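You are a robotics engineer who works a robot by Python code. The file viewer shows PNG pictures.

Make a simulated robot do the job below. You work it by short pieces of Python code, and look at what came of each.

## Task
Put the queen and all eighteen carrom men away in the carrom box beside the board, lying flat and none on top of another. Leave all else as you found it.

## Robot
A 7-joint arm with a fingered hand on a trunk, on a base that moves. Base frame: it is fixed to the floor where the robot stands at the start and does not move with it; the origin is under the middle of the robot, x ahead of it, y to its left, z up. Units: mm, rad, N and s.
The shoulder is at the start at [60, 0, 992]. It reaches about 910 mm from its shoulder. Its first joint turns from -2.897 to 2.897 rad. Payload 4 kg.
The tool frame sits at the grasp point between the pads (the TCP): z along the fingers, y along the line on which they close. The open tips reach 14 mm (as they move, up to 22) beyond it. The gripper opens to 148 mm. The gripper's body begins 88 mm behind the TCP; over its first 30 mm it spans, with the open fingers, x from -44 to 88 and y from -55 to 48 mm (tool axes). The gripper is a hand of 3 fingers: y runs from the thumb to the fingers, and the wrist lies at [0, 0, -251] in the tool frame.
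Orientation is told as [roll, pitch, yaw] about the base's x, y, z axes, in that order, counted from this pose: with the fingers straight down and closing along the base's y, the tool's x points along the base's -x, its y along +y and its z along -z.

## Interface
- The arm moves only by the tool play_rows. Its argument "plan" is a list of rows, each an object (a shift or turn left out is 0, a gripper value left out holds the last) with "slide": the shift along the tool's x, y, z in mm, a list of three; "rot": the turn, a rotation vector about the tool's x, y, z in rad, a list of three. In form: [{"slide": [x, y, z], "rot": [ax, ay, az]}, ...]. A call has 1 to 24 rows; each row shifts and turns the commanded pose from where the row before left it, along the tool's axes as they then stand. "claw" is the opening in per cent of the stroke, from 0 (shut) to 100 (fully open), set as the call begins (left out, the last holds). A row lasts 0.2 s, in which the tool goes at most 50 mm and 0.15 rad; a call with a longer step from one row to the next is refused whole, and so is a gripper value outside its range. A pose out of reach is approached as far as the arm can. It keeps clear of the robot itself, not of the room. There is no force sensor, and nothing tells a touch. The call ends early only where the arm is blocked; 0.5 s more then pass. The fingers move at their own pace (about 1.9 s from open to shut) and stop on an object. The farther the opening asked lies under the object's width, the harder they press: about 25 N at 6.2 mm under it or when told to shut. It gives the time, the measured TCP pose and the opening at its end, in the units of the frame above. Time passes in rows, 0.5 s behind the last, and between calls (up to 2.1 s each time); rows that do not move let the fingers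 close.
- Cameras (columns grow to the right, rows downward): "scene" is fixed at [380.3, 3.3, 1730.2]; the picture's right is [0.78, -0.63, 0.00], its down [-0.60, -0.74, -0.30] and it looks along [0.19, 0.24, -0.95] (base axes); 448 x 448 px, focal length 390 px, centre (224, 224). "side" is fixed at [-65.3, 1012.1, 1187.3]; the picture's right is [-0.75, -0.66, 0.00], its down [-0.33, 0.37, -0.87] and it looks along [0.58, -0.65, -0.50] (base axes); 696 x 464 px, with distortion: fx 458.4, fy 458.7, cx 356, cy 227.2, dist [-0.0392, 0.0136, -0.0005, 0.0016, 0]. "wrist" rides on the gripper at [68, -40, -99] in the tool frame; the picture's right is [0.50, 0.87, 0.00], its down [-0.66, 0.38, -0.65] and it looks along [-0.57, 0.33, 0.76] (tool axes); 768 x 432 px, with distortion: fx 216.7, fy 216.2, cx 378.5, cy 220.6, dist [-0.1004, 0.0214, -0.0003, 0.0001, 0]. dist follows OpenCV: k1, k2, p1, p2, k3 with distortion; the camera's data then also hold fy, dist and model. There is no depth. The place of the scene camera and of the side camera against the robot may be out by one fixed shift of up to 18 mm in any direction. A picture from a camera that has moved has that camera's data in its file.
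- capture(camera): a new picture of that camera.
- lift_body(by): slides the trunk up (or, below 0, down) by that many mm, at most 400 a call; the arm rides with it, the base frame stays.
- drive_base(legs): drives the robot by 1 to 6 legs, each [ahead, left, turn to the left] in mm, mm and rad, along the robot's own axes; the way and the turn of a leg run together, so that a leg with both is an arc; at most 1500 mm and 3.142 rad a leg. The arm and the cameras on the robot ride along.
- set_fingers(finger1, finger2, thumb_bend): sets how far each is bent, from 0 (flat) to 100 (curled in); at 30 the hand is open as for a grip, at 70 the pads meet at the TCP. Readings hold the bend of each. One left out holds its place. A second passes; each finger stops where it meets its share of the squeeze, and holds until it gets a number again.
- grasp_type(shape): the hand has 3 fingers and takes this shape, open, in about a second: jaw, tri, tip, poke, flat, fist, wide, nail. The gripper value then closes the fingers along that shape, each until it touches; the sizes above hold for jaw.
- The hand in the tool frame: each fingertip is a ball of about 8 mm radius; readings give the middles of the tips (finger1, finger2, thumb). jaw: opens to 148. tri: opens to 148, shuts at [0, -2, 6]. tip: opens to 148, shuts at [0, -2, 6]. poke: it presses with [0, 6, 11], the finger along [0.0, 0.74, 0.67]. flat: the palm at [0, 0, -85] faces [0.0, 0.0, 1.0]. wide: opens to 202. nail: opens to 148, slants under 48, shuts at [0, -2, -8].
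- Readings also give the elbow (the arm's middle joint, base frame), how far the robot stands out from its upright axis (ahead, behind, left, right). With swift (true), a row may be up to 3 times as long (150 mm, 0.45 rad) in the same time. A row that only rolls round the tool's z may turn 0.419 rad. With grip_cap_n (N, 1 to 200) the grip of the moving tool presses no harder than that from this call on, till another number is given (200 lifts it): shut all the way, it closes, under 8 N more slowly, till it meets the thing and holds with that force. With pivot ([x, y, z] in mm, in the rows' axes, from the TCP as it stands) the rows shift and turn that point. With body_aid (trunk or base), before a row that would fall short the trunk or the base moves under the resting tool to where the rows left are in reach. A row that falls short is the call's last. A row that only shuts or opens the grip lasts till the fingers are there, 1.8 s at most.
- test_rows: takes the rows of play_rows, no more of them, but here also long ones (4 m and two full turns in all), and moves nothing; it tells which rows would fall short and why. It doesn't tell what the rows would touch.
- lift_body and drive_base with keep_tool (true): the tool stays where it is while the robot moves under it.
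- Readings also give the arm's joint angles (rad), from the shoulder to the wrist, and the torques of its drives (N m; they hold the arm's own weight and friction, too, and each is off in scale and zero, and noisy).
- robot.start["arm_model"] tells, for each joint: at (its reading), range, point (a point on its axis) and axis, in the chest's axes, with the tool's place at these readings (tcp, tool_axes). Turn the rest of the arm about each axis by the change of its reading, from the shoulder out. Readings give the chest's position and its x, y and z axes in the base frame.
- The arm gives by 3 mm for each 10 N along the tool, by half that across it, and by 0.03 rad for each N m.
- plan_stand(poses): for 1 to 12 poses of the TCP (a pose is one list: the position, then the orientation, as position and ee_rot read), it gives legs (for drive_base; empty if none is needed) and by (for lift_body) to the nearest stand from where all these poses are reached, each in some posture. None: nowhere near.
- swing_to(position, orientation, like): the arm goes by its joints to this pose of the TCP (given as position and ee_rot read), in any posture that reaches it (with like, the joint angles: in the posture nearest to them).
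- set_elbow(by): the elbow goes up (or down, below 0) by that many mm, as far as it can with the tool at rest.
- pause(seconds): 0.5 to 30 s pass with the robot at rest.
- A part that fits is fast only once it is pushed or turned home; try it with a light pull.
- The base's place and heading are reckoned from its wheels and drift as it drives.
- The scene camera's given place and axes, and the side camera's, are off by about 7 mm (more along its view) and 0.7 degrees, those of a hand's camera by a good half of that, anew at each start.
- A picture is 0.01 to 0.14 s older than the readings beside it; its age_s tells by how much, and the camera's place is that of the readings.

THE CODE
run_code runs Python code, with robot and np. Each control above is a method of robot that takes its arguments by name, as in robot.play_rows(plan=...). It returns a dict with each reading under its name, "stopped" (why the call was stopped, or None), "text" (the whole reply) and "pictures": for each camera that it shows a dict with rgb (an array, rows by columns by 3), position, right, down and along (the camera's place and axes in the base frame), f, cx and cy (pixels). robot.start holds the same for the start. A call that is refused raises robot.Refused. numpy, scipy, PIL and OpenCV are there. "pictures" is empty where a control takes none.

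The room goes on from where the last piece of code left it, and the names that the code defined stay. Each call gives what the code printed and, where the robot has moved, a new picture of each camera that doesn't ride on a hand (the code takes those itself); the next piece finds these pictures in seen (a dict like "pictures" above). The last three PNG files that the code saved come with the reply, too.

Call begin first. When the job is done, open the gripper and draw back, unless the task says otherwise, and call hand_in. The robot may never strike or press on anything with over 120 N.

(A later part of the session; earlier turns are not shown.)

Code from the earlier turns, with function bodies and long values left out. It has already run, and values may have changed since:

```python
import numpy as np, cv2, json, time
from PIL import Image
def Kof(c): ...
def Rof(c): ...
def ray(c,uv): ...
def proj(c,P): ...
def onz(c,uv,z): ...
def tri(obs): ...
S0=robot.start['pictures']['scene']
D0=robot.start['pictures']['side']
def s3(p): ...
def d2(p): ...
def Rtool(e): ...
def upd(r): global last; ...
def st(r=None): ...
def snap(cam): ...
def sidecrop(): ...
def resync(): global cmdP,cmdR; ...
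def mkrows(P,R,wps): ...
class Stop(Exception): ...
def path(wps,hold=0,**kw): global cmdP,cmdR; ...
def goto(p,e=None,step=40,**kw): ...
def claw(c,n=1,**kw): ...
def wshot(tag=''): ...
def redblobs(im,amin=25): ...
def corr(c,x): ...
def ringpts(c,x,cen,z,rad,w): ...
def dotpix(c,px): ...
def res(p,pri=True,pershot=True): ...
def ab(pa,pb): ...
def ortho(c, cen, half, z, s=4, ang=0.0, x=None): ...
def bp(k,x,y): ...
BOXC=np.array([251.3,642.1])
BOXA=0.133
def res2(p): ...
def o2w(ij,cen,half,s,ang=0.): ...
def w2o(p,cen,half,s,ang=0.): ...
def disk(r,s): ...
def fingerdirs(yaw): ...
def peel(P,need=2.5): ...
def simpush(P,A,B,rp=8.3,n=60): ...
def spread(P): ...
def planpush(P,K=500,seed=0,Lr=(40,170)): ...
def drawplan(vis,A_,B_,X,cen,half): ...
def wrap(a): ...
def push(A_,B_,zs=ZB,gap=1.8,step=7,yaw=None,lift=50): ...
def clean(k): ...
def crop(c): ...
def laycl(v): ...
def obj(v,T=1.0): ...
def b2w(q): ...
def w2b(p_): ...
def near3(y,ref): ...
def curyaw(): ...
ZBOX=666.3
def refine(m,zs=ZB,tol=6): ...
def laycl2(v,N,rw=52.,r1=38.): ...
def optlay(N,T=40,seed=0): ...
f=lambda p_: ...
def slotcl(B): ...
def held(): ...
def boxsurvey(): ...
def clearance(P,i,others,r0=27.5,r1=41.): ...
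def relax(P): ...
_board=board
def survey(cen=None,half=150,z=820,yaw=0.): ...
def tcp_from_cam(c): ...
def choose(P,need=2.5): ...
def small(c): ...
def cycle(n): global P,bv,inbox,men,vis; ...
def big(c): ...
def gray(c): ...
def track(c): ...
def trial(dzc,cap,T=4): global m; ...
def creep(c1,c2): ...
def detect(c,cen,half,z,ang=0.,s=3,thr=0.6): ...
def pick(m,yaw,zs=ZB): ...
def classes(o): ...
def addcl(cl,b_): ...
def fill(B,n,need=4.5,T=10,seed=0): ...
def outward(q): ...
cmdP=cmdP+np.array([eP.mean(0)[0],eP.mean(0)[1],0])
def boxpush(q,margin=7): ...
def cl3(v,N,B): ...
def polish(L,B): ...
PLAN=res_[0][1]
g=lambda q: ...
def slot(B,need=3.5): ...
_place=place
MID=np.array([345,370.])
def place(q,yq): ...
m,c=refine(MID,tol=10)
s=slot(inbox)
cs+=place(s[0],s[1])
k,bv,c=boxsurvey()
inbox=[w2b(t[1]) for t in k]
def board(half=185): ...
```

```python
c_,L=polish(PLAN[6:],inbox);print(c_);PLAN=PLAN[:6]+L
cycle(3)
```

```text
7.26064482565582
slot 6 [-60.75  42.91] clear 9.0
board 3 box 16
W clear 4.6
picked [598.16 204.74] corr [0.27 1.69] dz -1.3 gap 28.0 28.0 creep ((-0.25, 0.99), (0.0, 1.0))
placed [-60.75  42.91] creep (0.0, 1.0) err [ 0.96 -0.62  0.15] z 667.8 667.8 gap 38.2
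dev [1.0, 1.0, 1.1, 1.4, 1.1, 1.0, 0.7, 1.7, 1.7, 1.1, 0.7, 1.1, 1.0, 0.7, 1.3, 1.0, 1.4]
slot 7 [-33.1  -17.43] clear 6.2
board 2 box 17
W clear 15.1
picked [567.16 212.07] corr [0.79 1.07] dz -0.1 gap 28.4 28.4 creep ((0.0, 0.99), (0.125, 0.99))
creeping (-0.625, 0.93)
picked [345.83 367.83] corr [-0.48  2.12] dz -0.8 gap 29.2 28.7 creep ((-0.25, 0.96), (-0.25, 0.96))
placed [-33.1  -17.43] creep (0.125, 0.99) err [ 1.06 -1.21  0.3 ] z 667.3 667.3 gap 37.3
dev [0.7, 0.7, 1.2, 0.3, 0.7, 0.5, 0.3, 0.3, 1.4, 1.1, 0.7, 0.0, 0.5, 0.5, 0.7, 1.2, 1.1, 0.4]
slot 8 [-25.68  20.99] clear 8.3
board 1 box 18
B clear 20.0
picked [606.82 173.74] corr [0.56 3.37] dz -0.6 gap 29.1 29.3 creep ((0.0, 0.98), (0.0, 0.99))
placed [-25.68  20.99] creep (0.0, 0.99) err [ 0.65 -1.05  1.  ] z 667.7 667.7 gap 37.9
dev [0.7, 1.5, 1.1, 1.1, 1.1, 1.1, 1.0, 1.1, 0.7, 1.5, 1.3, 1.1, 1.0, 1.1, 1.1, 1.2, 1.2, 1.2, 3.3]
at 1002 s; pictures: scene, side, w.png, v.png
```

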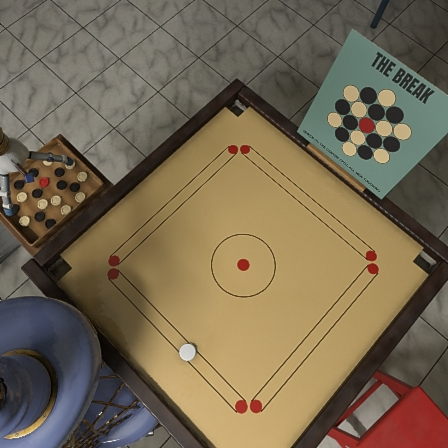

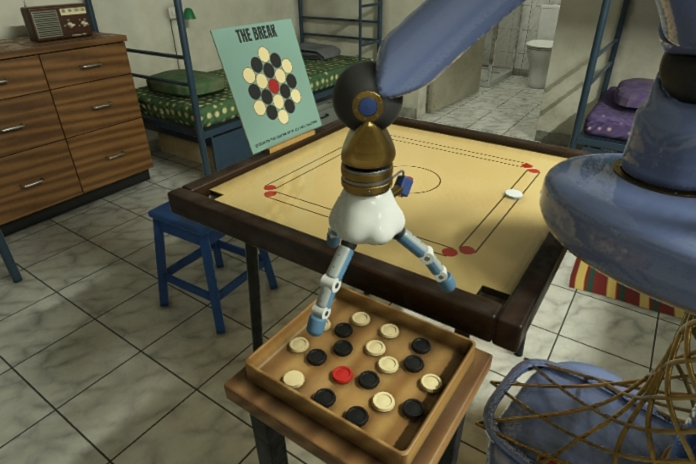

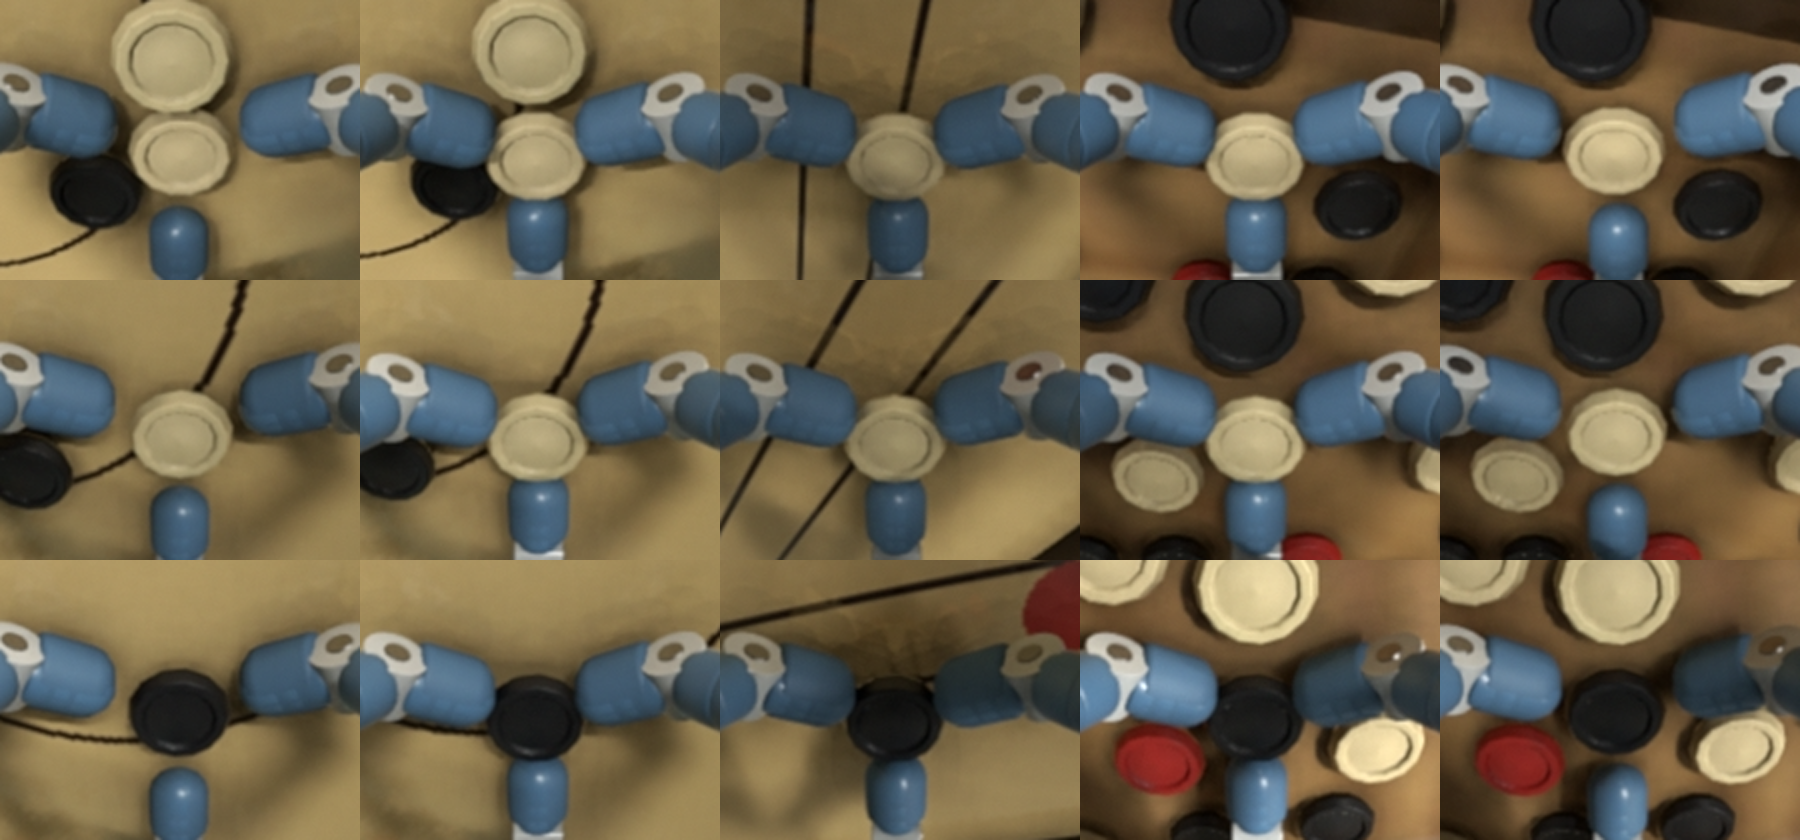

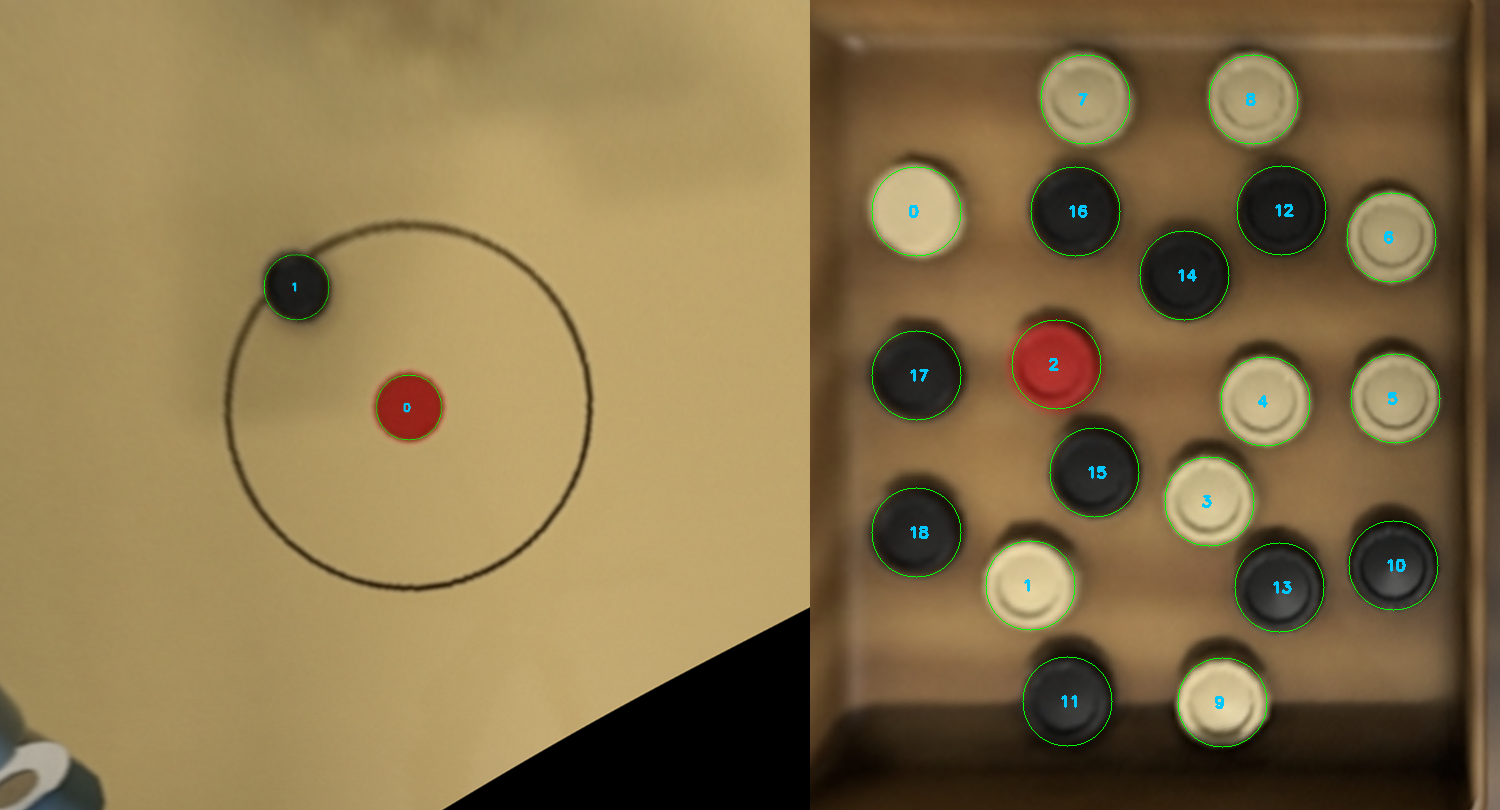

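```python
ca=wshot();upd(robot.pause(seconds=6));cb=wshot()
ka,_=detect(ca,BOXC,(135,115),ZBOX,ang=BOXA);kb,bv=detect(cb,BOXC,(135,115),ZBOX,ang=BOXA)
Pa=np.array([t[1] for t in ka]);Pb=np.array([t[1] for t in kb])
print({c:sum(t[0]==c for t in kb) for c in 'WBQ'},'moved',np.linalg.norm(Pa[:,None]-Pb[None],axis=-1).min(1).max(),'min spacing',(np.linalg.norm(Pb[:,None]-Pb[None],axis=-1)+np.eye(len(Pb))*1e3).min())
path([((*cmdP[:2],900),None,30),((380,300,960),0.4),((430,-20,980),0.)]);upd(robot.grasp_type(shape='jaw'));claw(100,2,grip_cap_n=200);st()
d=snap('side');s=snap('scene')
Image.fromarray(d['rgb'][270:464,215:505]).resize((1450,970),Image.LANCZOS).save('d.png')
Image.fromarray(np.hstack([S0['rgb'],s['rgb'],np.clip(np.abs(S0['rgb'].astype(int)-s['rgb'])*3,0,255).astype(np.uint8)])).save('s.png')
Image.fromarray(np.clip(np.abs(D0['rgb'].astype(int)-d['rgb'])*3,0,255).astype(np.uint8)).save('v.png')
```

```text
{'W': 9, 'B': 9, 'Q': 1} moved 0.33333333333338316 min spacing 36.962443401677675
t 1014.5 pos [427.2, -23.1, 982.0] rot [0.0, -0.005, -0.005] gap 147.7 tips [[71.1, 40.8, 6.3], [-70.5, 40.6, 6.3], [0.3, -81.9, 6.4]] chestz 1051.0
at 1015 s; pictures: scene, side, d.png, s.png, v.png
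```

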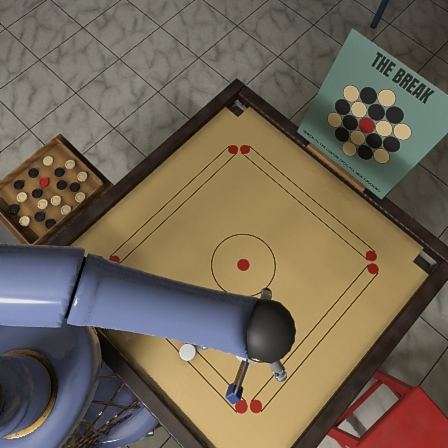

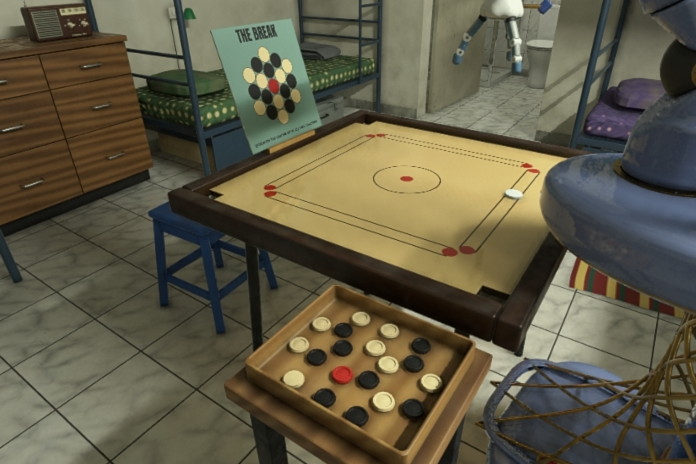

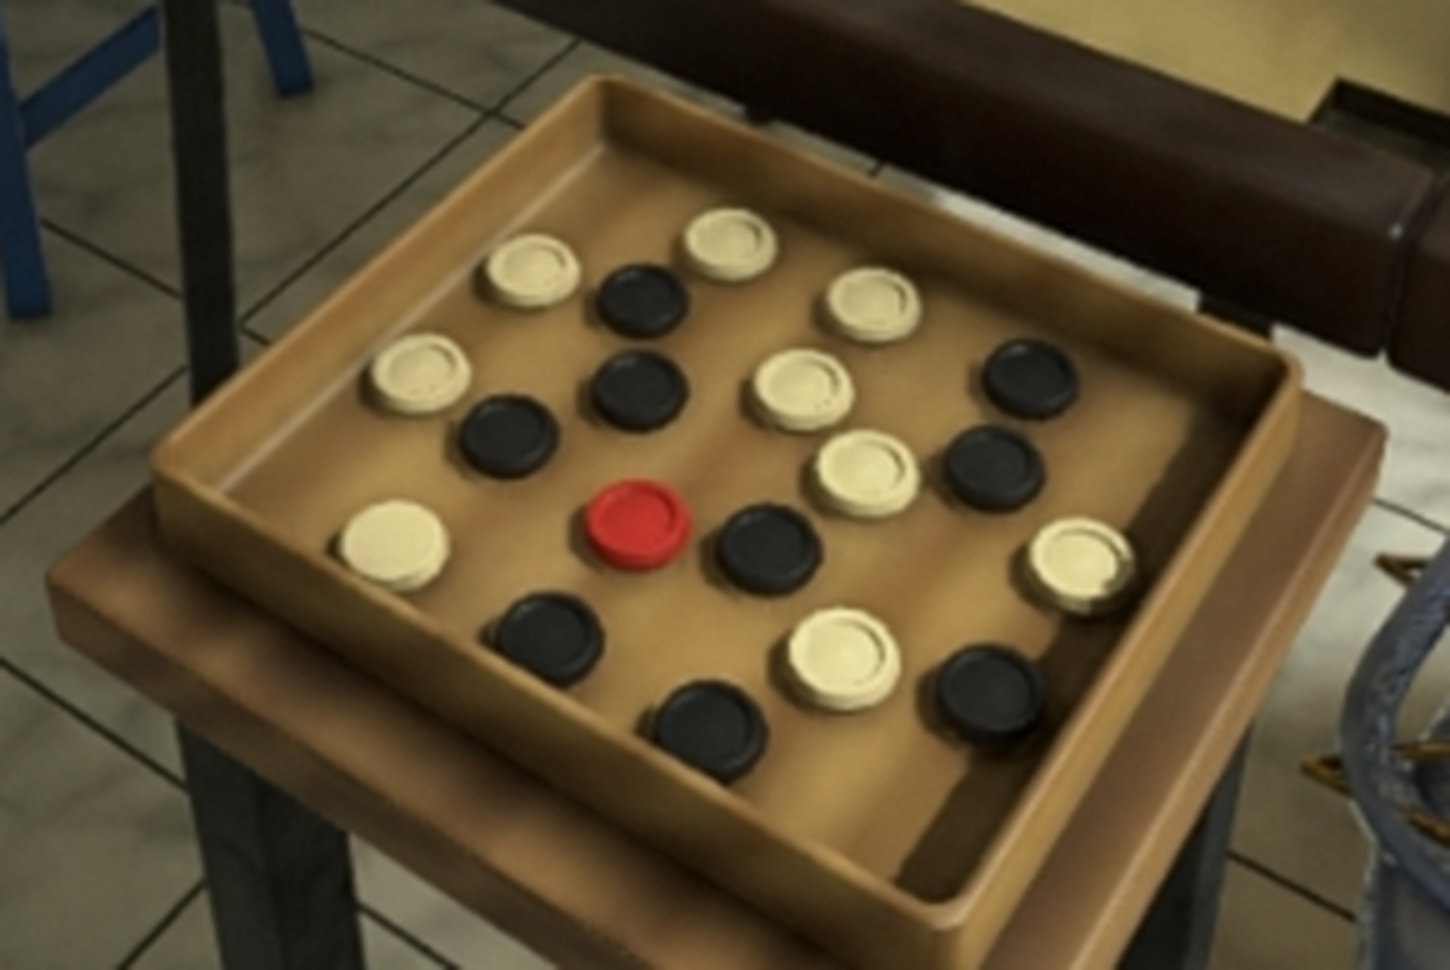

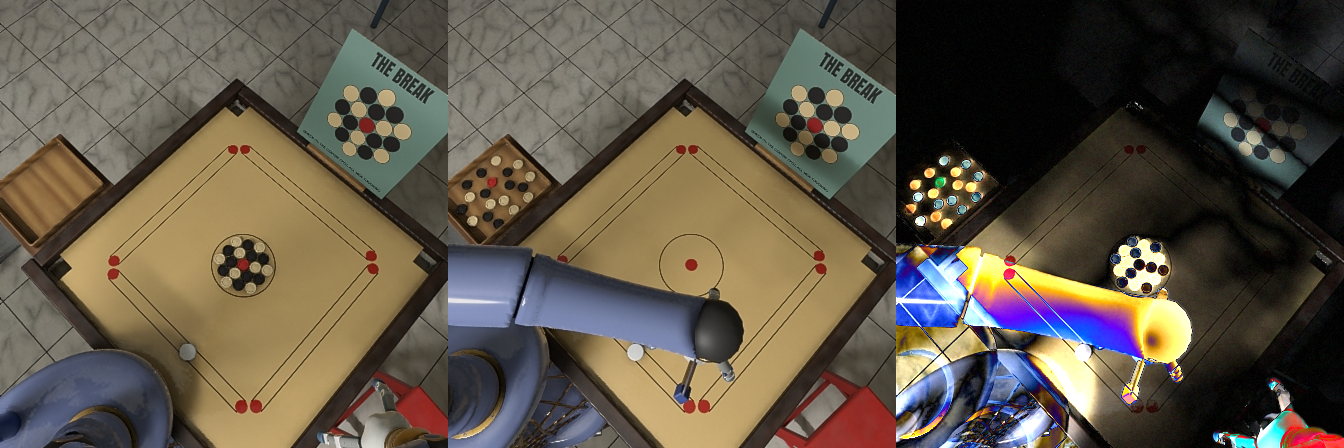

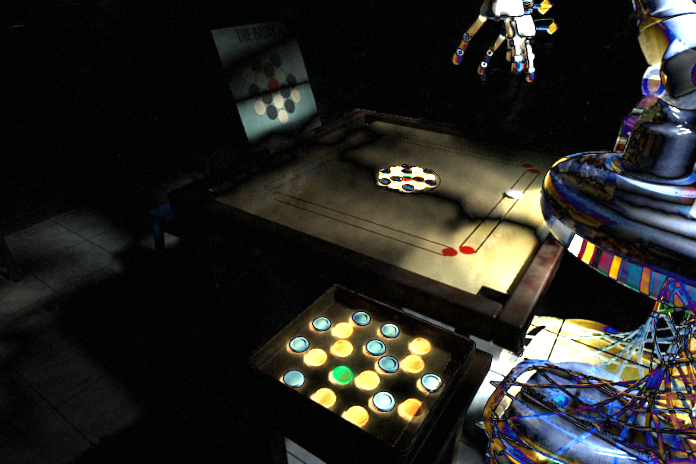

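Request:
hand_in()

```text
Handed in.
```

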